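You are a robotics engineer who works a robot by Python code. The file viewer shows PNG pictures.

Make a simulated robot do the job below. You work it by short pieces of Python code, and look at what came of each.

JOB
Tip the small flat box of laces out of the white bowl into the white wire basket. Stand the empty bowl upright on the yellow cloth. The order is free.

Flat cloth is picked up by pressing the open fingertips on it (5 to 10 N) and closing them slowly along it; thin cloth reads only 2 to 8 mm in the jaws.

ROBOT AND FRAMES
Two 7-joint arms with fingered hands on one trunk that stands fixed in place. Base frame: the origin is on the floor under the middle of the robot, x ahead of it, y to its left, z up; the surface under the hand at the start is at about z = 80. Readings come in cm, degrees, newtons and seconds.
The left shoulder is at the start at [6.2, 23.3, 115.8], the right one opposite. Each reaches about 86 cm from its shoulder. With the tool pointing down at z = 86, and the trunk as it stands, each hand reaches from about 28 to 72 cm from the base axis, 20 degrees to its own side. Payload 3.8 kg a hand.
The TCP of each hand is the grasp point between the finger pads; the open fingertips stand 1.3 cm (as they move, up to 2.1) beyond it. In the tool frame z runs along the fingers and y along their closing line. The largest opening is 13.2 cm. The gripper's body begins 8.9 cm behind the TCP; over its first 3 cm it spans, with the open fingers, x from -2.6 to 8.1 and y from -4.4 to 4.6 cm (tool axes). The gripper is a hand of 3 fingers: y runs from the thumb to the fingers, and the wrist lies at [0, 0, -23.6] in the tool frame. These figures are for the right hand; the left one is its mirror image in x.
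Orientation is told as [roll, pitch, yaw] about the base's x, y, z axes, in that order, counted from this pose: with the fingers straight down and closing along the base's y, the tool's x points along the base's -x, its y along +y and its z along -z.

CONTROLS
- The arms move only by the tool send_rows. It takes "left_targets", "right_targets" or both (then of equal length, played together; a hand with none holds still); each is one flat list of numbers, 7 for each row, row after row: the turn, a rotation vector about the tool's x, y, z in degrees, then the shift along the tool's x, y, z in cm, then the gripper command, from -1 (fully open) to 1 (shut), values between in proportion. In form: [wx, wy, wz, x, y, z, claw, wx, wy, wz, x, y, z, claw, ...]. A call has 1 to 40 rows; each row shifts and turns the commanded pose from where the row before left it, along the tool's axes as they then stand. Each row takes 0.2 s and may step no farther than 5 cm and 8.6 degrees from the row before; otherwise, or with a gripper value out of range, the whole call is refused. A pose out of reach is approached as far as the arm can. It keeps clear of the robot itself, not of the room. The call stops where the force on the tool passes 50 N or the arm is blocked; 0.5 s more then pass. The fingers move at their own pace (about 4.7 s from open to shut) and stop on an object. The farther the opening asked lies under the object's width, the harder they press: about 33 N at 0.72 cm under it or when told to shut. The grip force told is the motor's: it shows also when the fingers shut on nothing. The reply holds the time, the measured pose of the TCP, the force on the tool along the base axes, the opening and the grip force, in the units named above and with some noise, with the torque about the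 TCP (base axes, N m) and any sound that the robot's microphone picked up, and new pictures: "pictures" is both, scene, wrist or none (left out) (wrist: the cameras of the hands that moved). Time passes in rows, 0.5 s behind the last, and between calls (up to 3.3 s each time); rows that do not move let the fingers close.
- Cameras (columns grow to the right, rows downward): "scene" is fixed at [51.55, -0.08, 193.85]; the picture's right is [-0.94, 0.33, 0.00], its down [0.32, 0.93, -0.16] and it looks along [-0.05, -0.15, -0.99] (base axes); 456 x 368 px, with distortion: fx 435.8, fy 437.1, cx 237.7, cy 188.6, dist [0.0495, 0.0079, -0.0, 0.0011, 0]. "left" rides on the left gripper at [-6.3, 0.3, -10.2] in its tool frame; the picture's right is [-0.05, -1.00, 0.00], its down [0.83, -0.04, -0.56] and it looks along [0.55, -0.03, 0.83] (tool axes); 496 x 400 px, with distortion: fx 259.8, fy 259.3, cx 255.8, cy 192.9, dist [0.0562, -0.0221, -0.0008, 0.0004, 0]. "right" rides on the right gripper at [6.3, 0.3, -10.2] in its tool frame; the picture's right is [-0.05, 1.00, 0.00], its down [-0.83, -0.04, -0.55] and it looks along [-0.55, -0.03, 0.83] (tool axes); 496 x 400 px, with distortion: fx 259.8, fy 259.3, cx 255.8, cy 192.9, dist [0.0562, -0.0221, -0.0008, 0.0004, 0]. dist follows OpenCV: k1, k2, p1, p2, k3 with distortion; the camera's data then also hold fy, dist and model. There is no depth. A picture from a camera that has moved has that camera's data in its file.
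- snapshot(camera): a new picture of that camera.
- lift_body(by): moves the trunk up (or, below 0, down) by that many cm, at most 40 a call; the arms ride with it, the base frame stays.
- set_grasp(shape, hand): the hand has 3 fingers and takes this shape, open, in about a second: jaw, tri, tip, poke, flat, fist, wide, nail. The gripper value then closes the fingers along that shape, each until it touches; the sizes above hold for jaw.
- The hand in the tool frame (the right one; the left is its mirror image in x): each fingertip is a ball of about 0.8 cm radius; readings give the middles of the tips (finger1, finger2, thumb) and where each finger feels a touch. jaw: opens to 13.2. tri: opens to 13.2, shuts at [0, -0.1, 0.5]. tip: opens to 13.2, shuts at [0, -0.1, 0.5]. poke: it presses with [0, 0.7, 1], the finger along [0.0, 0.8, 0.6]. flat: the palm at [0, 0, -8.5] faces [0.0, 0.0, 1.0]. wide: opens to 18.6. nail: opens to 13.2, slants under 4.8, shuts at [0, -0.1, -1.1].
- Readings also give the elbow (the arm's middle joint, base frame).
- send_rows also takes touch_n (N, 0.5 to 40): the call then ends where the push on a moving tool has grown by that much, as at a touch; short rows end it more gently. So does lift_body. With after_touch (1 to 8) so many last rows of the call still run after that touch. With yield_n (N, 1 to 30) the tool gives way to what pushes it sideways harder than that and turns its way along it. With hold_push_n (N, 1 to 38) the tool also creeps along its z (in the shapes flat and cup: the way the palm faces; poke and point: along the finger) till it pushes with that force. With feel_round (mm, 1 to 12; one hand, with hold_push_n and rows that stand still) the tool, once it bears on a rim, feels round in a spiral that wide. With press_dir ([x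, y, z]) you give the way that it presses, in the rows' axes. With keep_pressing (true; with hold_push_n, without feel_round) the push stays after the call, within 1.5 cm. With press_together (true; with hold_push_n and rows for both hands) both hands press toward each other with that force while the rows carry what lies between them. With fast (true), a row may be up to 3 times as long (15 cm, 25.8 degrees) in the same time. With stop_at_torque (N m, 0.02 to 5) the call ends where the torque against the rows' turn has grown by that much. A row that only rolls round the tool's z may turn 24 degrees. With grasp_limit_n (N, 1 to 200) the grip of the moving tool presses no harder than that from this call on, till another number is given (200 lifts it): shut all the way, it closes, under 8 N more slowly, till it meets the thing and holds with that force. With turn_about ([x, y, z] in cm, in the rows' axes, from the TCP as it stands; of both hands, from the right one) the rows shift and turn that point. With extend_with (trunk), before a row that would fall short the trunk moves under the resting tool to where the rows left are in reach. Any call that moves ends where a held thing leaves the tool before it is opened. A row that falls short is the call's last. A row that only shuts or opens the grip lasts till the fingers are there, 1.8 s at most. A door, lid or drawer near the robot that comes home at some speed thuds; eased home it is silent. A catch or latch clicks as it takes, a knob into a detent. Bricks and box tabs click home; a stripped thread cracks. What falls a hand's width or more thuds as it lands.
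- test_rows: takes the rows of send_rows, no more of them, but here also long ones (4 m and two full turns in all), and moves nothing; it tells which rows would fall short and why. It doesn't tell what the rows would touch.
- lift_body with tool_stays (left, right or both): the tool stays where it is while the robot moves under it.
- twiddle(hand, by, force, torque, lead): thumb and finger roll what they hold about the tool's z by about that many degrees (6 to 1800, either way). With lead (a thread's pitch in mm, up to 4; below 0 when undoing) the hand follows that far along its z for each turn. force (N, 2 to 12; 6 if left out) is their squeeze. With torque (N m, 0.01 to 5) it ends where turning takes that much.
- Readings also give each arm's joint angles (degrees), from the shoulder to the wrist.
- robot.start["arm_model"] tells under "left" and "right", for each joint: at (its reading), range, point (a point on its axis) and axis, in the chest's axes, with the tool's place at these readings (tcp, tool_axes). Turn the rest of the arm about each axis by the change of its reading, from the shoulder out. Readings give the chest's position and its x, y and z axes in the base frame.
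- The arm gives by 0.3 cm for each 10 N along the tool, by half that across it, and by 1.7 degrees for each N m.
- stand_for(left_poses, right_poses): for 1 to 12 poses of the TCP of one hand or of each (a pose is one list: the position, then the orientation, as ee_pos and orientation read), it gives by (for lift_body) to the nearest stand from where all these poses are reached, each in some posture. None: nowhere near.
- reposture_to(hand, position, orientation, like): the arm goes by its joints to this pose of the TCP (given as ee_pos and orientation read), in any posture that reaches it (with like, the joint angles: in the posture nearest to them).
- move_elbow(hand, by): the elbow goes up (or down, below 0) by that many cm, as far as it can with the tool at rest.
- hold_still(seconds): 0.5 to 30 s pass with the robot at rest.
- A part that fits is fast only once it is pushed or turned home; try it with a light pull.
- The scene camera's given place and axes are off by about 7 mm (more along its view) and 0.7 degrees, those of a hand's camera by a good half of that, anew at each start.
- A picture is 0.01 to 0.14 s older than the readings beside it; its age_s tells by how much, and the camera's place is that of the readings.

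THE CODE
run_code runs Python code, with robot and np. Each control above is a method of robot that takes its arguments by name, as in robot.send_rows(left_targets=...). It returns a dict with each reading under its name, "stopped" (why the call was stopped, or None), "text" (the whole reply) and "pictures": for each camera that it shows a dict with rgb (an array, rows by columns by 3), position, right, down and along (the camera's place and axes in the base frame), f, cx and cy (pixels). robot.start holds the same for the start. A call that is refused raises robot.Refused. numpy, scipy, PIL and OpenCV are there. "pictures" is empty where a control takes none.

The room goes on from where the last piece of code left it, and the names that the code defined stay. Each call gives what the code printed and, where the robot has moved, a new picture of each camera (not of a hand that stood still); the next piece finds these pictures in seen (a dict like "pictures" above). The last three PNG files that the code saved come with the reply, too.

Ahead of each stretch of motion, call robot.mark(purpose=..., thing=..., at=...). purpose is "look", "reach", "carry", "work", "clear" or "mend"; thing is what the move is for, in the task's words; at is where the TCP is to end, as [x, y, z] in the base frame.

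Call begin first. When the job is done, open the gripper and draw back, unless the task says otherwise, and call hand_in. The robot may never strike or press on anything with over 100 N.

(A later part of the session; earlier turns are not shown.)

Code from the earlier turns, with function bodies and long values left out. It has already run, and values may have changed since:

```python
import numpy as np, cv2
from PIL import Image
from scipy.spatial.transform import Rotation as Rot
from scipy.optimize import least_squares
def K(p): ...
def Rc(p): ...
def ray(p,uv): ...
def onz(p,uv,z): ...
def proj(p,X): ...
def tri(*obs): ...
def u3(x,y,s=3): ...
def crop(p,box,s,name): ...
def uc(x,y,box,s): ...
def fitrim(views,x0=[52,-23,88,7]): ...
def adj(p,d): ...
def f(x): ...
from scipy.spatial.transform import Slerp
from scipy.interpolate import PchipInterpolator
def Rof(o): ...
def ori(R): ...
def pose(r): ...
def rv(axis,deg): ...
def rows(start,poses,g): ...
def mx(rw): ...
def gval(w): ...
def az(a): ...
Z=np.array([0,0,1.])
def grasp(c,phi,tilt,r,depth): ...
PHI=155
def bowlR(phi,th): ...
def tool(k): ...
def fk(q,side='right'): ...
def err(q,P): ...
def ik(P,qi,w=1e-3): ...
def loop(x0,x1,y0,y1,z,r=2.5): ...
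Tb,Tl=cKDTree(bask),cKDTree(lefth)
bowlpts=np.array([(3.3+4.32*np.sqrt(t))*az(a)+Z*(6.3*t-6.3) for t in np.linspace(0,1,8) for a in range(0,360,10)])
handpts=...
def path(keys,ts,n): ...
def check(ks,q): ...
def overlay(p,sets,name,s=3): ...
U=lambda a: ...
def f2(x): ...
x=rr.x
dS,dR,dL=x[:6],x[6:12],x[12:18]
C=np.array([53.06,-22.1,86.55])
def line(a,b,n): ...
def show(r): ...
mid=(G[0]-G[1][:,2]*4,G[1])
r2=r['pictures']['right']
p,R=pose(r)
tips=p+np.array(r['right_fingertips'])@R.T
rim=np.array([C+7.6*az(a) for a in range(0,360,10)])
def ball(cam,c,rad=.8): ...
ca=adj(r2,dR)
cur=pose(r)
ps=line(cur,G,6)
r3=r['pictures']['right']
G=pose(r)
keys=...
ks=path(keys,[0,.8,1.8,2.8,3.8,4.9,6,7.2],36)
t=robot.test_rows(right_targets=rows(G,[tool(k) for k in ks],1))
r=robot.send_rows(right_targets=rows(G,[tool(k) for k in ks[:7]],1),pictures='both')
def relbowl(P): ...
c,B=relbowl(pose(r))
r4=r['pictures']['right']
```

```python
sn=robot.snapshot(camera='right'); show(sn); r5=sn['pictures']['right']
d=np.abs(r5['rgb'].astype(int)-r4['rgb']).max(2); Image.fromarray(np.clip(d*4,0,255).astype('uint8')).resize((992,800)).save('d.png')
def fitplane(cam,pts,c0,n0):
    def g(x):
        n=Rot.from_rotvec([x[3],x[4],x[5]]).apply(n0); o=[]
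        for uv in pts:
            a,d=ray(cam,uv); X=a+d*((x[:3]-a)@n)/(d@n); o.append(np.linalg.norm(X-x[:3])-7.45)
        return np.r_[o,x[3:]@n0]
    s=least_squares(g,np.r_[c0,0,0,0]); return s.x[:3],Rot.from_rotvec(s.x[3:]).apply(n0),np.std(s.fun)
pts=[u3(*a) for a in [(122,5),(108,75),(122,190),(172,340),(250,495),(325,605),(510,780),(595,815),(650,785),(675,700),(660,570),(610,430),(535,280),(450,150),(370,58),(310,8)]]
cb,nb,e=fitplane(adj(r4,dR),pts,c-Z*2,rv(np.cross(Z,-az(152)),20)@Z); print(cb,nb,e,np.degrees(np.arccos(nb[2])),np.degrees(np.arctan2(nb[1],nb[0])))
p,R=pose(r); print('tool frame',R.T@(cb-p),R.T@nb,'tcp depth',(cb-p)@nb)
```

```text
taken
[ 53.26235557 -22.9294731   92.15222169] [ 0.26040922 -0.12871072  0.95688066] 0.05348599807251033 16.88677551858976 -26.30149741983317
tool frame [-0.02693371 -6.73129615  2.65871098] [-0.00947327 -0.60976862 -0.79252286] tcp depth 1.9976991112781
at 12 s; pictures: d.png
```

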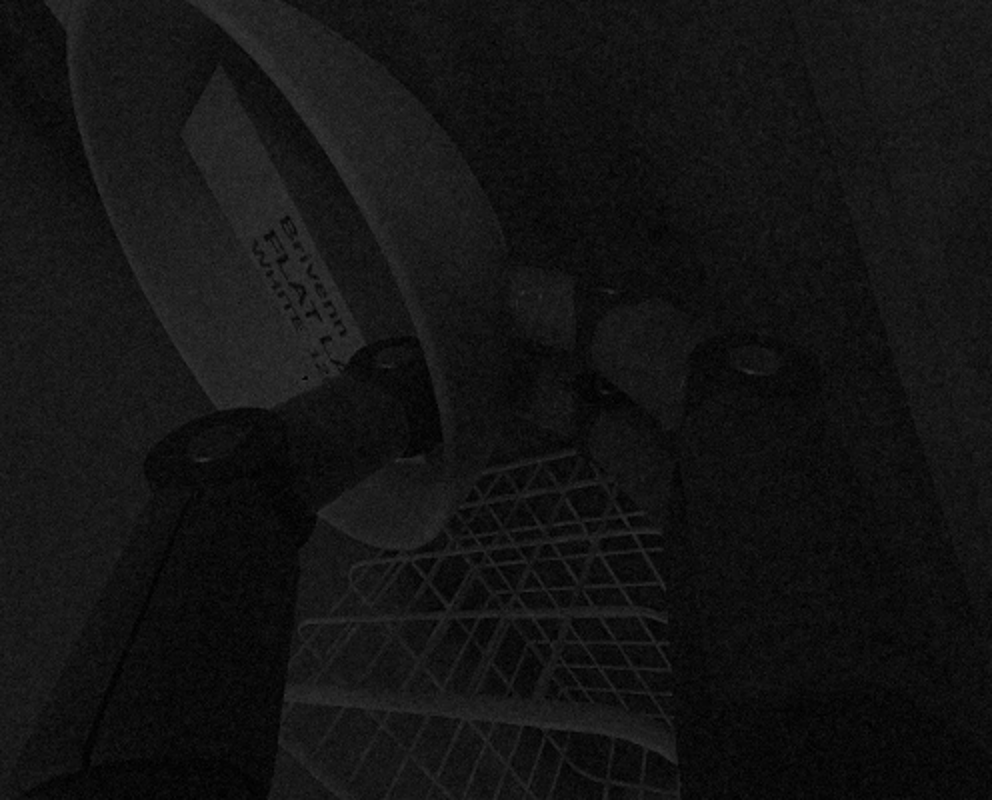

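```python
def bowl_at(P,sag):
    p,R=P; loc=(C+bowlpts-G[0])@G[1]; piv=np.array([0,0,.3])
    loc=(loc-piv)@rv([1,0,0],-sag).T+piv; return p+loc@R.T
print(bowl_at((np.zeros(3),np.eye(3)),17)[-36:].mean(0))
def check(ks,q):
    for k in ks:
        p,R=tool(k); H=p+handpts@R.T; q,e=ik((p,R),q); pts=fk(q)[2]; arm=np.linspace(pts[3],pts[5],12)
        Bs=[bowl_at((p,R),s) for s in (0,17,25)]; rimp=Bs[1][-36:]; lip=rimp[rimp[:,2].argmin()]
        print(k.round(0),'bowl',[round(float(Tb.query(B)[0].min()),1) for B in Bs],'hand %.1f left %.1f %.1f xmax %.1f'%(Tb.query(H)[0].min(),Tl.query(H)[0].min(),Tl.query(arm)[0].min()-6,H[:,0].max()),'lip',lip.round(0),q.round(0),round(e,1))
k0=ks[6]; print(k0)
keys2=[list(k0),[53.3,-22.5,102,142,1],[54,-16,107,127,6],[55,-6.5,107.5,108,14],[56,1,106,91,27],[56.5,4.5,102.5,81,50],[56.5,6,99,76,72],[56.5,6.5,97.5,75,88]]
ks2=path(keys2,[0,1.1,2.1,3.1,4.1,5.2,6.2,7.2],38); check(ks2[1::2],np.array(r['right_joint angles']))
rw=rows(pose(r),[tool(k) for k in ks2],1); print(mx(rw)); print(robot.test_rows(right_targets=rw)['text'])
```

```text
[ 0.14364001 -6.72547004  2.86688313]
[ 53.01693156 -22.77914539  94.02126461 151.28339271   0.58565883]
[ 53. -23.  96. 150.   1.] bowl [4.9, 5.0, 5.1] hand 5.3 left 6.2 7.2 xmax 50.9 lip [ 60. -26.  91.] [ 110.   68.  -86.  124. -102.   85.  112.] 0.0
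[ 53. -23.  98. 148.   1.] bowl [5.5, 5.3, 5.2] hand 5.7 left 5.3 5.9 xmax 51.2 lip [ 60. -26.  94.] [113.  67. -85. 123. -98.  87. 112.] 0.0
[ 53. -23. 100. 145.   1.] bowl [6.2, 5.7, 5.4] hand 6.8 left 4.3 4.5 xmax 51.5 lip [ 60. -26.  96.] [115.  67. -84. 120. -95.  90. 113.] 0.0
[ 53. -22. 102. 141.   1.] bowl [7.1, 6.2, 5.8] hand 8.4 left 3.4 3.5 xmax 52.0 lip [ 60. -27.  98.] [118.  65. -82. 117. -91.  93. 115.] 0.0
[ 54. -20. 105. 136.   3.] bowl [6.9, 5.6, 4.9] hand 10.8 left 1.4 1.6 xmax 52.8 lip [ 59. -25. 100.] [121.  60. -81. 110. -86.  96. 119.] 0.0
[ 54. -17. 107. 129.   5.] bowl [6.5, 4.8, 3.9] hand 13.3 left 0.3 0.5 xmax 53.8 lip [ 59. -22. 102.] [124.  52. -80. 100. -82.  99. 124.] 0.0
[ 54. -13. 107. 121.   8.] bowl [6.1, 3.7, 2.5] hand 14.4 left 0.9 -0.4 xmax 55.0 lip [ 58. -19. 102.] [125.  44. -80.  88. -79. 101. 129.] 0.0
[ 55.  -8. 107. 112.  12.] bowl [5.7, 3.4, 2.6] hand 15.6 left 0.8 -0.9 xmax 56.3 lip [ 58. -14. 102.] [127.  35. -80.  74. -76. 101. 134.] 0.0
[ 55.  -4. 107. 103.  17.] bowl [6.6, 5.1, 4.3] hand 16.9 left 3.1 -0.5 xmax 58.4 lip [ 57. -10. 101.] [127.  27. -79.  59. -74. 101. 137.] 0.0
[ 56.  -1. 107.  95.  23.] bowl [8.1, 6.6, 6.2] hand 18.0 left 4.9 -0.3 xmax 60.2 lip [ 57.  -6. 100.] [127.  21. -78.  47. -73.  98. 141.] 0.0
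[ 56.   2. 106.  89.  31.] bowl [7.7, 6.5, 5.9] hand 17.6 left 5.8 0.9 xmax 61.3 lip [57. -2. 98.] [126.  21. -75.  46. -72.  93. 146.] 0.0
[ 56.   3. 104.  84.  40.] bowl [7.0, 5.7, 5.2] hand 16.6 left 5.8 3.2 xmax 61.6 lip [57.  0. 96.] [122.  26. -72.  54. -71.  84. 152.] 0.0
[ 56.   5. 102.  81.  50.] bowl [5.9, 5.0, 4.8] hand 15.3 left 6.3 5.3 xmax 61.4 lip [57.  3. 94.] [116.  32. -70.  65. -72.  73. 157.] 0.0
[ 56.   5. 101.  78.  60.] bowl [4.8, 4.5, 4.4] hand 13.8 left 8.1 6.8 xmax 60.7 lip [57.  5. 92.] [111.  38. -67.  75. -74.  62. 162.] 0.0
[56.  6. 99. 76. 69.] bowl [4.1, 4.2, 3.8] hand 12.4 left 9.4 7.8 xmax 60.4 lip [57.  7. 91.] [105.  43. -65.  83. -76.  52. 164.] 0.0
[56.  6. 99. 76. 75.] bowl [4.0, 4.0, 3.6] hand 11.5 left 9.9 8.7 xmax 60.0 lip [58.  8. 90.] [ 99.  45. -63.  88. -77.  45. 163.] 0.0
[56.  6. 98. 75. 81.] bowl [3.8, 3.8, 3.5] hand 10.8 left 10.7 9.7 xmax 59.8 lip [58.  9. 90.] [ 95.  47. -61.  91. -78.  39. 162.] 0.0
[56.  6. 98. 75. 85.] bowl [3.7, 3.8, 3.4] hand 10.3 left 11.6 10.6 xmax 59.5 lip [57. 10. 90.] [ 92.  48. -60.  93. -78.  35. 160.] 0.0
[56.  6. 98. 75. 88.] bowl [3.7, 3.7, 3.4] hand 10.0 left 12.3 11.4 xmax 59.4 lip [57. 11. 90.] [ 89.  49. -58.  94. -77.  33. 158.] 0.0
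(38, np.float64(5.44), np.float64(2.72))
every row is in reach
right fingertips at the last pose, as now bent (base frame): [[56.1, 9.4, 104.9], [58.5, 8.8, 105.0], [57.1, 8.5, 103.6]]
at 12 s; pictures: scene
```

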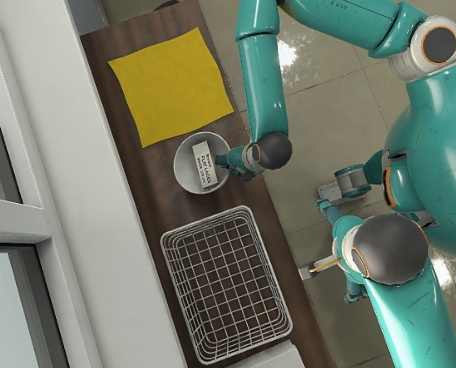

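```python
keys2=[list(k0),[54.3,-24,102,137,4],[55.5,-18,107.3,121,13],[56.5,-8,107.7,107,26],[56.8,-0.5,105.3,96,42],[56.8,3.5,102,87,59],[56.8,5.5,99,82,75],[56.8,6,97.5,80,88]]
ks2=path(keys2,[0,1.2,2.3,3.4,4.4,5.4,6.3,7.2],38); check(ks2[1::2],np.array(r['right_joint angles']))
rw=rows(pose(r),[tool(k) for k in ks2],1); print(mx(rw)); print(robot.test_rows(right_targets=rw)['text'])
```

```text
[ 53. -23.  96. 149.   1.] bowl [5.4, 5.6, 5.7] hand 5.4 left 6.6 7.6 xmax 51.3 lip [ 60. -27.  91.] [ 110.   68.  -86.  123. -102.   85.  112.] 0.0
[ 54. -24.  98. 146.   1.] bowl [6.3, 6.2, 6.2] hand 5.7 left 5.8 6.6 xmax 51.8 lip [ 60. -27.  93.] [112.  68. -85. 121. -98.  87. 112.] 0.0
[ 54. -24. 100. 142.   2.] bowl [7.3, 6.9, 6.6] hand 6.8 left 5.6 5.8 xmax 52.5 lip [ 60. -28.  95.] [114.  67. -84. 117. -94.  90. 113.] 0.0
[ 54. -24. 102. 137.   4.] bowl [8.2, 7.4, 7.0] hand 8.6 left 5.4 5.6 xmax 53.4 lip [ 60. -28.  97.] [117.  66. -82. 113. -89.  92. 114.] 0.0
[ 55. -23. 104. 132.   6.] bowl [8.5, 7.3, 6.7] hand 11.0 left 5.5 5.5 xmax 54.4 lip [ 60. -28.  99.] [119.  63. -81. 106. -85.  95. 116.] 0.0
[ 55. -20. 107. 125.  10.] bowl [8.1, 6.5, 5.7] hand 14.0 left 5.7 5.3 xmax 55.5 lip [ 60. -25. 101.] [122.  57. -80.  96. -79.  98. 119.] 0.0
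[ 56. -17. 107. 119.  14.] bowl [7.2, 5.3, 4.2] hand 15.9 left 6.0 5.6 xmax 56.7 lip [ 59. -22. 101.] [123.  51. -79.  86. -76.  99. 123.] 0.0
[ 56. -13. 108. 113.  19.] bowl [6.2, 3.7, 2.6] hand 17.4 left 5.7 4.7 xmax 58.2 lip [ 59. -18. 101.] [124.  44. -78.  76. -73.  99. 127.] 0.0
[ 56.  -8. 108. 107.  26.] bowl [5.8, 4.0, 3.3] hand 18.1 left 6.0 4.7 xmax 60.1 lip [ 59. -13. 101.] [124.  37. -76.  66. -70.  98. 130.] 0.0
[ 57.  -4. 107. 102.  33.] bowl [6.4, 4.8, 4.5] hand 18.7 left 6.6 5.0 xmax 61.5 lip [58. -8. 99.] [124.  34. -74.  59. -68.  94. 134.] 0.0
[ 57.  -1. 106.  97.  40.] bowl [6.8, 6.8, 6.4] hand 18.1 left 7.3 5.7 xmax 62.1 lip [58. -4. 97.] [121.  33. -72.  58. -66.  88. 138.] 0.0
[ 57.   1. 104.  92.  48.] bowl [7.4, 6.1, 5.6] hand 16.9 left 8.1 6.8 xmax 62.1 lip [58. -1. 96.] [118.  34. -70.  62. -65.  80. 142.] 0.0
[ 57.   3. 103.  88.  56.] bowl [6.3, 5.3, 5.0] hand 15.5 left 9.1 8.2 xmax 61.8 lip [57.  2. 94.] [114.  37. -68.  68. -66.  71. 147.] 0.0
[ 57.   4. 101.  85.  63.] bowl [5.3, 4.6, 4.4] hand 14.2 left 9.6 9.0 xmax 61.5 lip [57.  5. 92.] [109.  40. -66.  74. -66.  63. 149.] 0.0
[ 57.   5. 100.  83.  70.] bowl [4.5, 4.1, 3.9] hand 12.9 left 10.3 9.8 xmax 61.0 lip [58.  7. 91.] [104.  43. -64.  80. -67.  54. 150.] 0.0
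[57.  6. 99. 82. 76.] bowl [4.2, 3.8, 3.6] hand 11.9 left 11.0 10.7 xmax 60.6 lip [58.  8. 90.] [ 99.  45. -62.  84. -67.  48. 150.] 0.0
[57.  6. 98. 81. 81.] bowl [4.0, 3.6, 3.4] hand 11.2 left 11.7 11.7 xmax 60.2 lip [58.  9. 90.] [ 95.  47. -60.  87. -67.  43. 148.] 0.0
[57.  6. 98. 80. 85.] bowl [3.9, 3.5, 3.3] hand 10.7 left 12.4 12.5 xmax 60.0 lip [57. 10. 90.] [ 91.  47. -59.  88. -67.  40. 146.] 0.0
[57.  6. 98. 80. 88.] bowl [3.9, 3.5, 3.3] hand 10.4 left 12.9 13.3 xmax 59.8 lip [57. 10. 90.] [ 89.  48. -57.  90. -66.  38. 144.] 0.0
(38, np.float64(4.69), np.float64(2.5))
every row is in reach
right fingertips at the last pose, as now bent (base frame): [[56.2, 8.9, 104.9], [58.6, 8.5, 105.0], [57.3, 8.1, 103.6]]
at 12 s; pictures: scene
```

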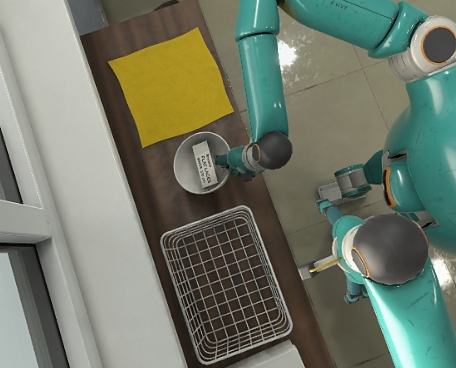

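```python
def at(P): return [round(float(v),1) for v in P[0]]
robot.mark(purpose='carry',thing='white bowl with the box of laces',at=at(tool(ks2[21])))
r=robot.send_rows(right_targets=rows(pose(r),[tool(k) for k in ks2[:22]],1),pictures='both'); show(r)
print(tool(ks2[21])[0],ori(tool(ks2[21])[1]))
overlay(adj(r['pictures']['right'],dR),[(bowl_at(pose(r),17)[-36:],(255,0,0)),(loop(45.9,68.2,-10.2,20.3,94.9),(0,255,0))],'a.png',2)
```

```text
t: 17.2
right_ee_pos: [56.04, 5.61, 108.68]
right_orientation: [19.6, 0.0, 7.2]
right_contact_force: [0.2, 0.1, -4.0]
right_wrist_torque: [0.05, 0.01, 0.06]
right_gripper_width: 0.38
right_finger_force: 33.0
right_shape: jaw
right_fingertips: [[1.17, 0.69, 0.36], [-1.2, 0.73, 0.36], [0.0, -0.72, 0.31]]
right_touch: [[1.15, 0.25, 0.51], [-1.06, 0.26, 0.48], [0.04, -0.13, 0.09]]
right_joint angles: [120.4, 32.3, -70.8, 57.9, -67.2, 88.2, 137.7]
right_elbow: [37.62, -23.74, 123.61]
right joints allow a turn about the tool's z of: [40.0, -310.0]
chest position: [1.8, 0.04, 113.88]
[ 56.12817529   5.46452082 108.69559841] [19.35584551 -0.12977268  7.08501654]
at 17 s; pictures: scene, right, a.png
```

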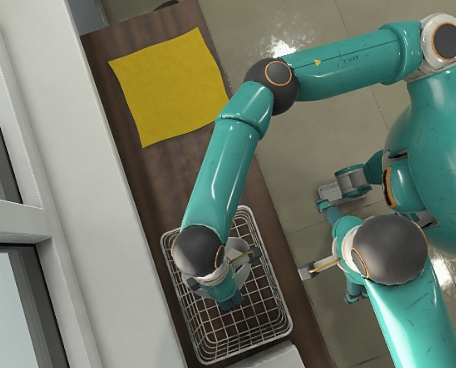

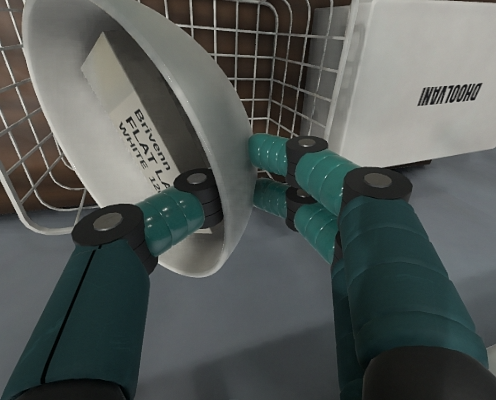

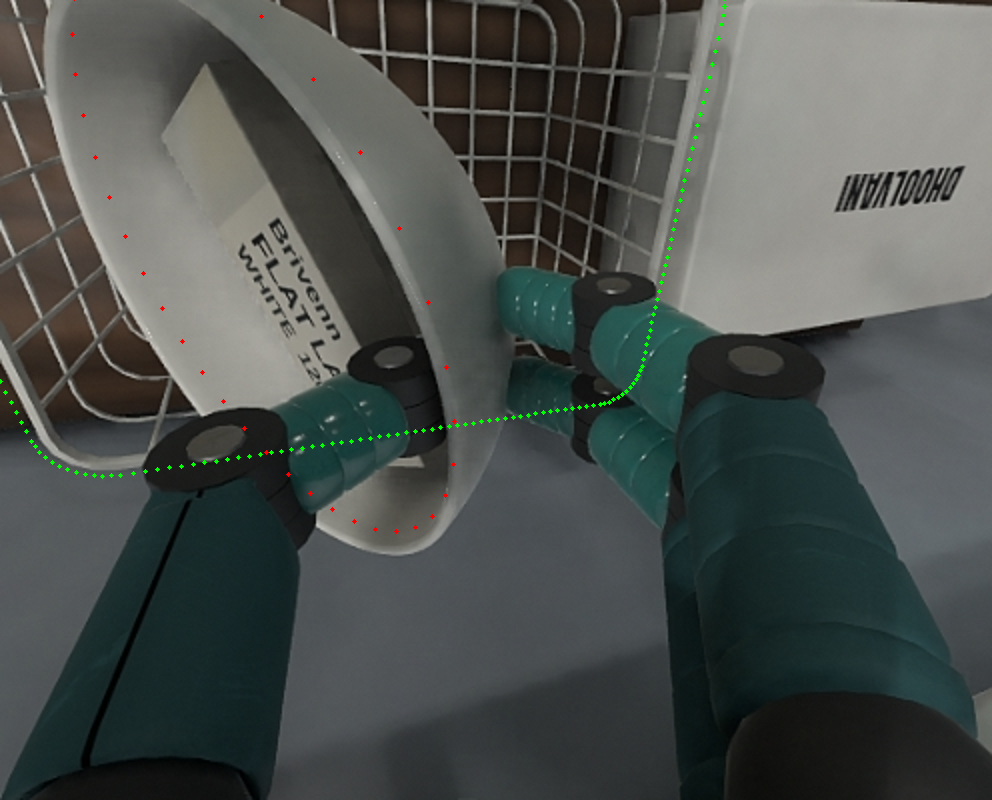

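```python
robot.mark(purpose='work',thing='tip the box of laces out of the white bowl into the white wire basket',at=at(tool(ks2[-1])))
r=robot.send_rows(right_targets=rows(pose(r),[tool(k) for k in ks2[22:]],1),pictures='both'); show(r)
overlay(adj(r['pictures']['right'],dR),[(bowl_at(pose(r),10)[-36:],(255,0,0)),(loop(45.9,68.2,-10.2,20.3,94.9),(0,255,0))],'a.png',2)
```

```text
t: 20.6
right_ee_pos: [57.34, 7.91, 104.44]
right_orientation: [66.7, -0.1, -10.0]
right_contact_force: [-0.3, 0.3, -3.6]
right_wrist_torque: [-0.07, 0.0, 0.02]
right_gripper_width: 0.39
right_finger_force: 33.1
right_shape: jaw
right_fingertips: [[1.17, 0.69, 0.36], [-1.2, 0.73, 0.36], [0.0, -0.66, 0.17]]
right_touch: [[1.1, 0.45, 0.21], [-1.11, 0.45, 0.18], [-0.03, -0.26, 0.08]]
right_joint angles: [88.8, 47.7, -57.1, 89.0, -64.7, 38.0, 142.9]
right_elbow: [35.34, -36.95, 110.33]
right joints allow a turn about the tool's z of: [120.0, -320.0]
chest position: [1.93, -0.11, 113.8]
heard: thud
at 21 s; pictures: scene, right, a.png
```

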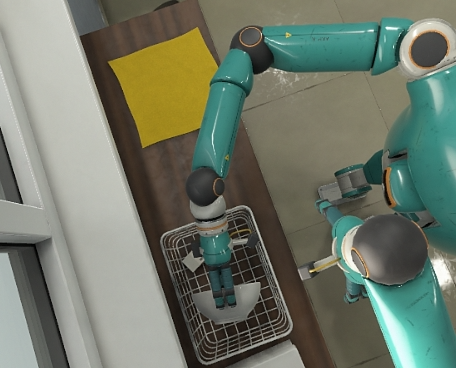

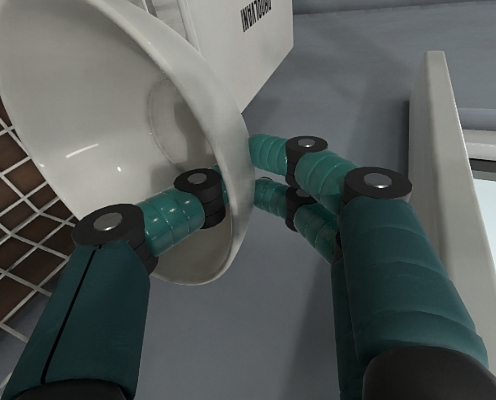

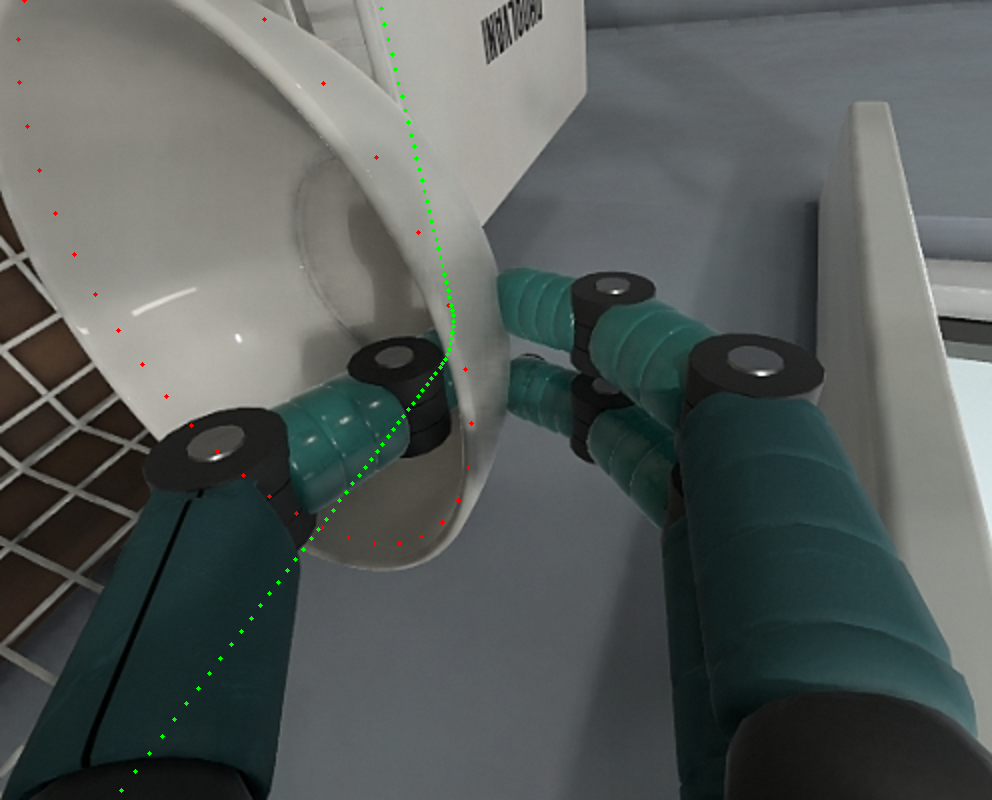

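```python
CL=np.array([54.4,-48.4]); PH2=128
tcp_end=np.r_[CL,84.7+.25+3.5]+6.9*az(PH2)
ke=[0,0,0,PH2,-14]; ke[:3]=tcp_end-tool(ke)[0]
keys3=[keys2[-1],[56.8,3.5,103,83,68],[56.6,-3,107.3,92,46],[56.2,-14,108,104,27],[55.5,-28,105,115,9],[54.8,-42,96,124,-7],ke]
ks3=path(keys3,[0,1.1,2.2,3.3,4.5,5.9,7.2],36); check(ks3[1::2],np.array(r['right_joint angles']))
rw=rows(pose(r),[tool(k) for k in ks3],1); print(mx(rw)); print(robot.test_rows(right_targets=rw)['text'])
```

```text
[57.  6. 99. 80. 84.] bowl [4.3, 3.8, 3.6] hand 11.5 left 11.4 11.9 xmax 60.0 lip [57.  9. 91.] [ 94.  48. -59.  88. -66.  41. 147.] 0.0
[ 57.   5. 100.  81.  79.] bowl [4.7, 4.3, 4.0] hand 12.9 left 10.1 10.8 xmax 60.3 lip [58.  8. 92.] [ 99.  47. -61.  86. -66.  46. 150.] 0.0
[ 57.   4. 102.  82.  72.] bowl [5.5, 5.0, 4.7] hand 14.5 left 9.1 10.2 xmax 60.8 lip [58.  6. 93.] [104.  46. -63.  82. -66.  54. 151.] 0.0
[ 57.   3. 104.  84.  65.] bowl [6.7, 5.9, 5.5] hand 16.3 left 8.7 9.8 xmax 61.2 lip [58.  4. 95.] [110.  44. -65.  76. -65.  63. 151.] 0.0
[ 57.   1. 106.  87.  56.] bowl [8.2, 7.1, 6.7] hand 18.2 left 8.6 8.7 xmax 61.6 lip [57.  0. 97.] [115.  41. -67.  69. -64.  74. 148.] 0.0
[ 57.  -3. 107.  91.  47.] bowl [7.3, 7.0, 7.4] hand 19.5 left 8.2 8.3 xmax 61.8 lip [57. -4. 99.] [119.  39. -69.  64. -64.  84. 143.] 0.0
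[ 56.  -7. 108.  96.  39.] bowl [6.2, 4.7, 4.0] hand 18.7 left 8.0 8.4 xmax 61.6 lip [ 57. -10. 100.] [121.  40. -71.  64. -66.  91. 138.] 0.0
[ 56. -12. 108. 102.  30.] bowl [6.1, 3.8, 3.1] hand 18.2 left 7.5 8.8 xmax 60.8 lip [ 58. -16. 100.] [122.  44. -74.  69. -68.  97. 133.] 0.0
[ 56. -17. 108. 107.  22.] bowl [7.9, 5.7, 4.6] hand 17.8 left 9.2 9.6 xmax 59.2 lip [ 58. -22. 101.] [122.  50. -76.  77. -72.  99. 128.] 0.0
[ 56. -23. 106. 112.  15.] bowl [10.2, 8.8, 8.0] hand 14.9 left 10.9 10.4 xmax 57.5 lip [ 59. -29. 100.] [120.  58. -79.  88. -77. 100. 124.] 0.0
[ 55. -29. 105. 116.   8.] bowl [13.8, 12.8, 12.3] hand 13.1 left 11.5 11.5 xmax 56.5 lip [ 59. -35.  99.] [118.  65. -81.  97. -84.  98. 121.] 0.0
[ 55. -34. 102. 119.   2.] bowl [17.7, 17.5, 17.2] hand 13.6 left 13.2 13.6 xmax 55.8 lip [ 59. -41.  97.] [114.  72. -84. 106. -92.  95. 118.] 0.0
[ 55. -39.  98. 122.  -4.] bowl [21.2, 21.7, 21.8] hand 16.2 left 15.7 16.8 xmax 55.2 lip [ 60. -45.  94.] [ 109.   78.  -88.  112. -102.   90.  116.] 0.0
[ 55. -42.  96. 124.  -7.] bowl [24.3, 24.8, 25.0] hand 17.9 left 18.6 19.9 xmax 54.6 lip [ 60. -49.  92.] [ 105.   82.  -91.  115. -109.   85.  114.] 0.0
[ 55. -45.  94. 126. -10.] bowl [26.7, 27.2, 27.4] hand 19.1 left 21.2 22.4 xmax 54.2 lip [ 60. -51.  91.] [ 103.   84.  -93.  116. -115.   82.  114.] 0.0
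[ 54. -46.  93. 127. -12.] bowl [28.5, 29.1, 29.3] hand 20.3 left 23.0 24.3 xmax 53.8 lip [ 60. -53.  90.] [ 101.   86.  -94.  117. -120.   80.  114.] 0.0
[ 54. -47.  92. 128. -13.] bowl [29.8, 30.3, 30.5] hand 20.8 left 24.4 25.7 xmax 53.5 lip [ 60. -54.  90.] [  99.   87.  -95.  118. -123.   78.  114.] 0.0
[ 54. -48.  92. 128. -14.] bowl [30.4, 31.0, 31.2] hand 21.0 left 25.2 26.4 xmax 53.3 lip [ 60. -54.  90.] [  98.   88.  -96.  118. -125.   77.  114.] 0.0
(36, np.float64(5.07), np.float64(3.49))
every row is in reach
right fingertips at the last pose, as now bent (base frame): [[49.0, -43.4, 87.6], [50.9, -42.0, 87.6], [50.6, -43.5, 88.6]]
at 21 s; pictures: scene
```

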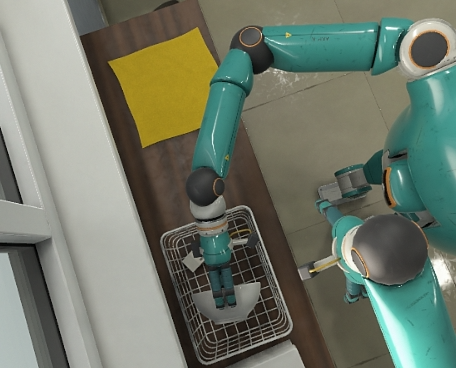

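```python
robot.mark(purpose='carry',thing='empty white bowl to the yellow cloth',at=at((tcp_end-Z*3.5,)))
r=robot.send_rows(right_targets=rw,pictures='both'); show(r)
r6=r['pictures']['right']
overlay(adj(r6,dR),[(bowl_at(pose(r),14)[-36:],(255,0,0)),(x[25:].reshape(-1,3)[:4],(0,0,255))],'a.png',3)
```

```text
t: 28.3
right_ee_pos: [50.3, -42.99, 88.32]
right_orientation: [-35.0, 0.0, 38.1]
right_contact_force: [0.1, 0.1, -3.1]
right_wrist_torque: [0.16, 0.12, 0.0]
right_gripper_width: 0.36
right_finger_force: 33.2
right_shape: jaw
right_fingertips: [[1.21, 0.52, 0.28], [-1.21, 0.63, 0.28], [-0.12, -0.82, 0.33]]
right_touch: [[1.13, 0.23, 0.51], [-1.05, 0.24, 0.53], [0.01, -0.24, 0.05]]
right_joint angles: [98.8, 88.1, -96.4, 118.1, -124.5, 76.7, 114.2]
right_elbow: [22.36, -51.18, 120.15]
right joints allow a turn about the tool's z of: [60.0, -300.0]
chest position: [2.04, -0.02, 113.67]
at 28 s; pictures: scene, right, a.png
```

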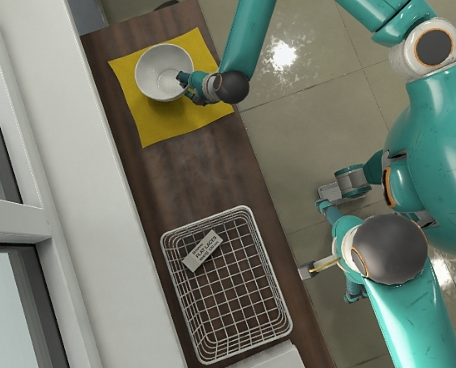

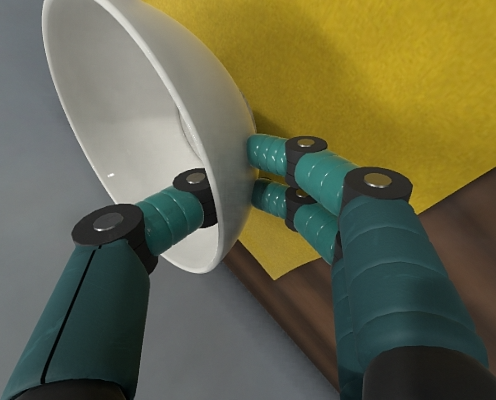

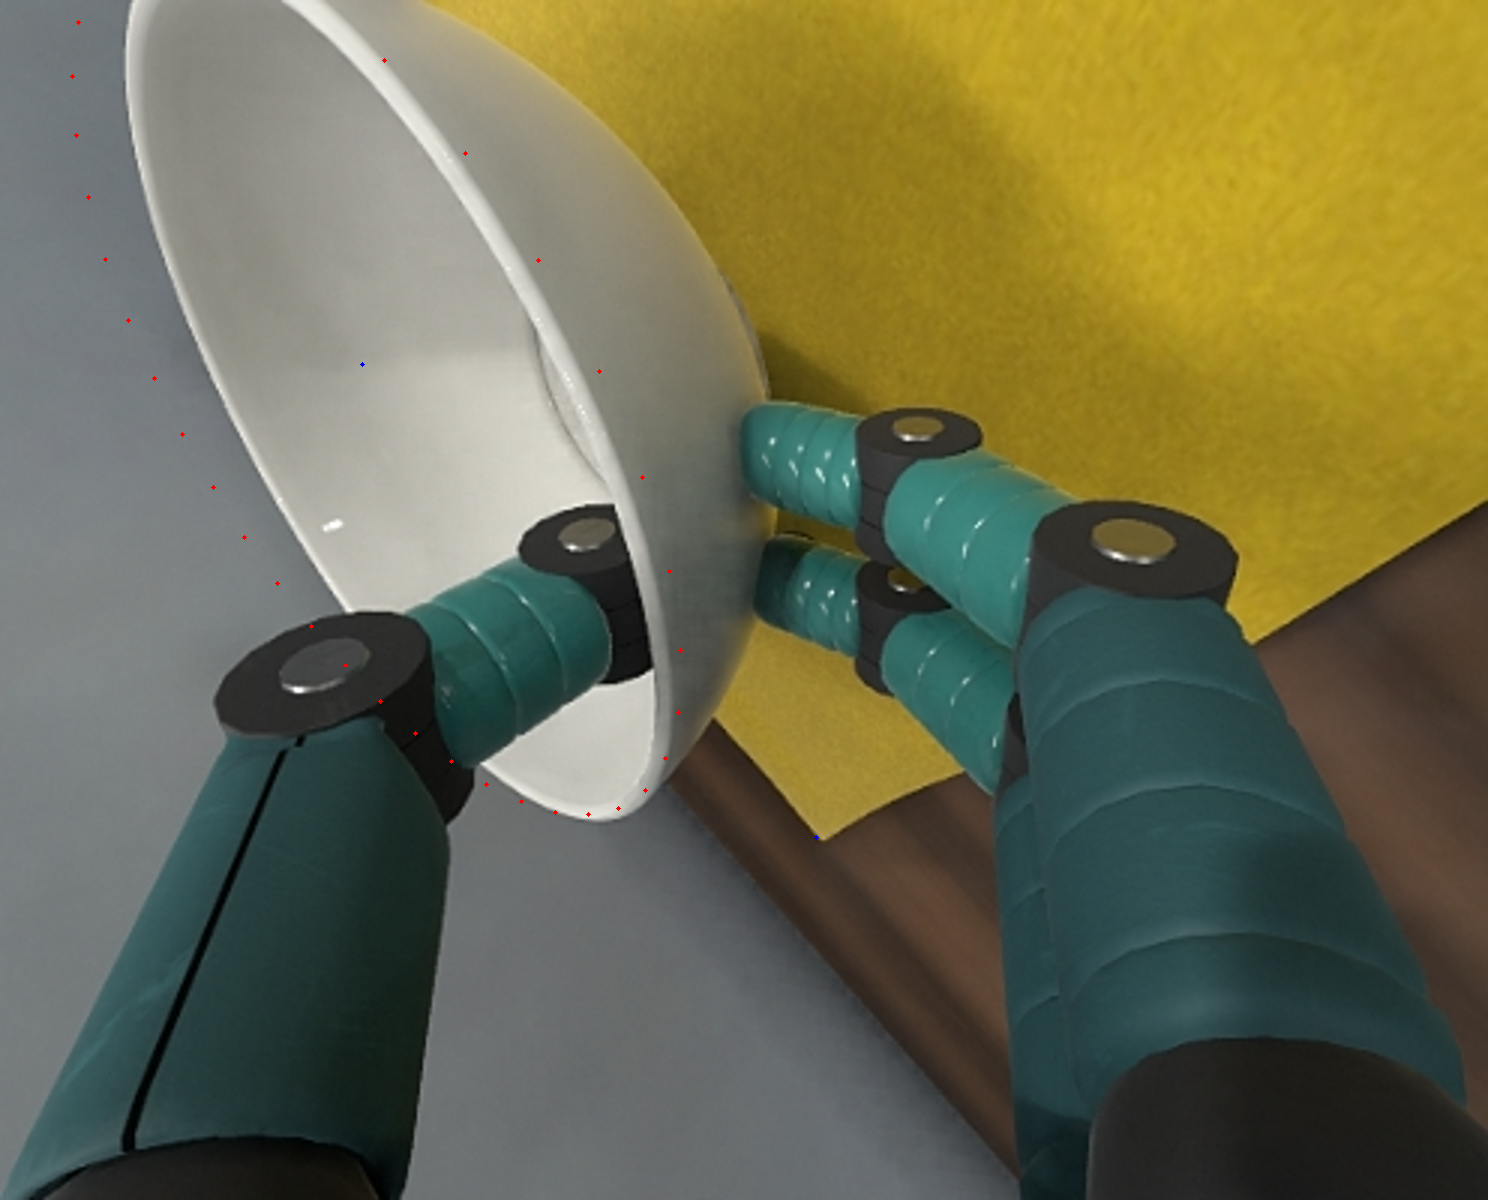

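```python
pts=[u3(*a) for a in [(138,5),(130,70),(146,190),(195,335),(278,495),(348,603),(520,783),(600,814),(647,782),(664,700),(648,570),(598,430),(525,280),(447,155),(370,60),(305,5)]]
p,R=pose(r)
cb,nb,e=fitplane(adj(r6,dR),pts,np.r_[CL,90],Z); print(cb,nb,e,np.degrees(np.arccos(nb[2])),(cb-p)@nb)
assert e<.15 and nb[2]>.99
L=rv(np.cross(nb,Z),np.degrees(np.arccos(nb[2])))
off=L@(p-cb); Rn=L@R; land=np.r_[CL,86.55+.2]+off; print(land,ori(Rn))
ps=line((p,R),(land+Z*.9,Rn),5)+[(land+Z*(.9-.25*i),Rn) for i in range(1,8)]
r=robot.send_rows(right_targets=rows((p,R),ps,1),touch_n=3,pictures='both'); show(r); print(r['stopped'])
```

```text
[ 54.40885277 -48.45089148  89.85677163] [ 0.07053107 -0.06447083  0.99542397] 0.04960059479887973 5.483373253266394 2.1716093087839017
[ 50.42222518 -43.05892385  84.57839069] [-40.40908701  -0.90087319  38.14255657]
t: 31.2
right_ee_pos: [50.36, -42.92, 84.65]
right_orientation: [-40.7, -1.0, 38.3]
right_contact_force: [0.9, 0.0, -1.4]
right_wrist_torque: [0.1, 0.08, -0.03]
right_gripper_width: 0.41
right_finger_force: 32.9
right_shape: jaw
right_fingertips: [[1.21, 0.52, 0.28], [-1.21, 0.63, 0.28], [-0.12, -0.82, 0.33]]
right_touch: [[1.11, 0.13, 0.43], [-0.99, 0.19, 0.48], [0.01, -0.34, 0.2]]
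right_joint angles: [93.0, 83.9, -98.1, 118.4, -136.4, 77.6, 123.4]
right_elbow: [24.06, -50.8, 117.52]
right joints allow a turn about the tool's z of: [50.0, -310.0]
chest position: [2.02, -0.0, 113.67]
stopped in row 11 (right hand): the force on the tool changed by as much as was asked; the commanded pose now lies on the row's line, as far along as the tool got
stopped in row 11 (right hand): the force on the tool changed by as much as was asked; the commanded pose now lies on the row's line, as far along as the tool got
at 31 s; pictures: scene, right
```

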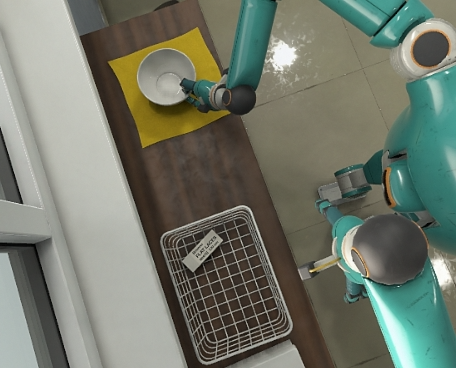

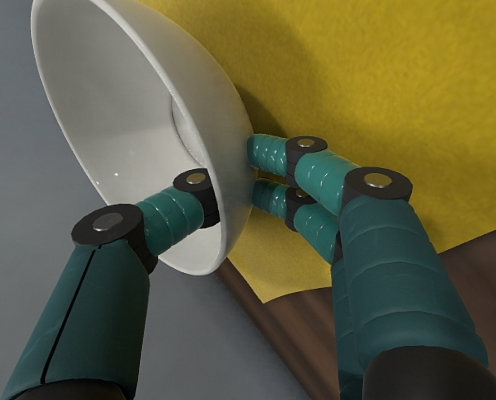

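```python
p,R=pose(r); up=Z*np.cos(np.radians(18))+az(PH2)*np.sin(np.radians(18))
end=np.array([40,-37.5,102.])
fz=PchipInterpolator([0,.35,1],[p,p+up*5,end]); u=np.linspace(0,1,12)[1:]; u=.5*u+.5*(3*u**2-2*u**3)
ps=[(p,R)]*2+[(q,R) for q in fz(u)]
rw=rows((p,R),ps,gval(3.5)); rw[:6]=[0]*6; rw[7:13]=[0]*6
t=robot.test_rows(right_targets=rw); print(mx(rw),t['text'])
if 'every row' in t['text']:
    robot.mark(purpose='clear',thing='white bowl',at=at((end,)))
    r=robot.send_rows(right_targets=rw,pictures='both'); show(r)
    crop(r['pictures']['scene'],(0,0,456,368),3,'a.png')
```

```text
(13, np.float64(0.0), np.float64(2.78)) every row is in reach
right fingertips at the last pose, as now bent (base frame): [[38.9, -38.2, 101.3], [40.8, -36.6, 101.2], [40.5, -38.3, 102.2]]
t: 36.3
right_ee_pos: [40.1, -37.6, 101.91]
right_orientation: [-40.7, -1.0, 38.3]
right_contact_force: [0.4, 0.6, 0.0]
right_wrist_torque: [0.03, -0.02, 0.0]
right_gripper_width: 3.65
right_finger_force: 0.1
right_shape: jaw
right_fingertips: [[1.22, 2.43, 0.56], [-1.2, 2.44, 0.42], [0.04, -2.69, 0.41]]
right_joint angles: [72.4, 91.3, -37.4, 144.0, -111.9, 113.3, 117.1]
right_elbow: [19.01, -53.18, 117.81]
right joints allow a turn about the tool's z of: [50.0, -290.0]
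chest position: [2.05, -0.02, 113.63]
at 36 s; pictures: scene, right, a.png
```

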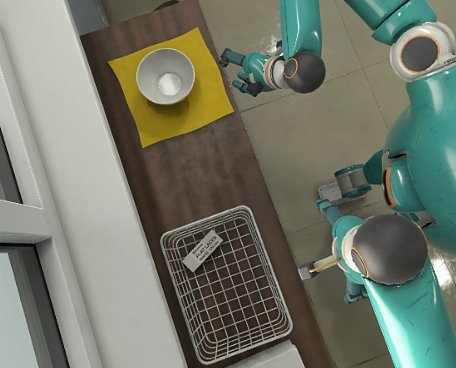

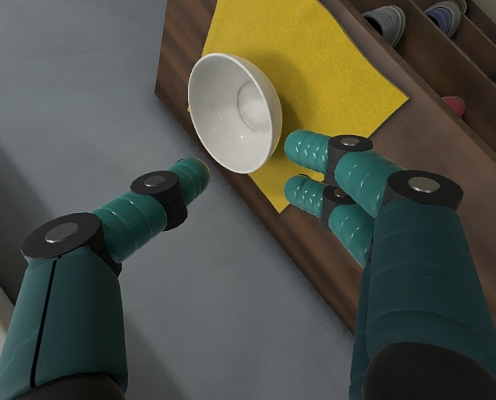

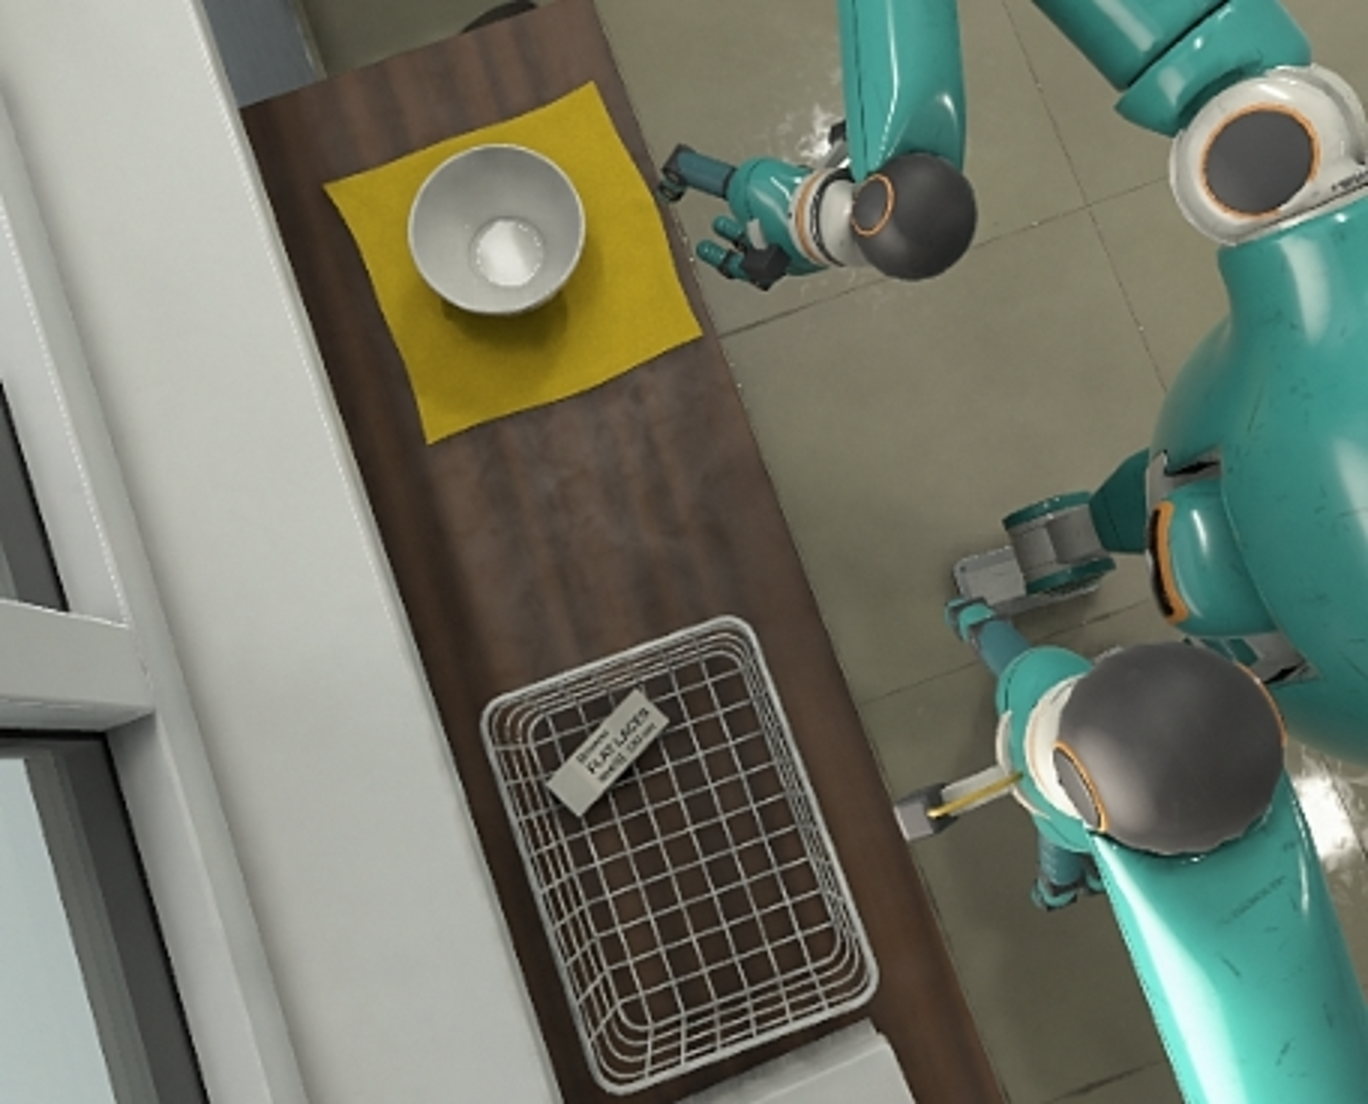

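Request:
hand_in()

```text
Handed in.
```

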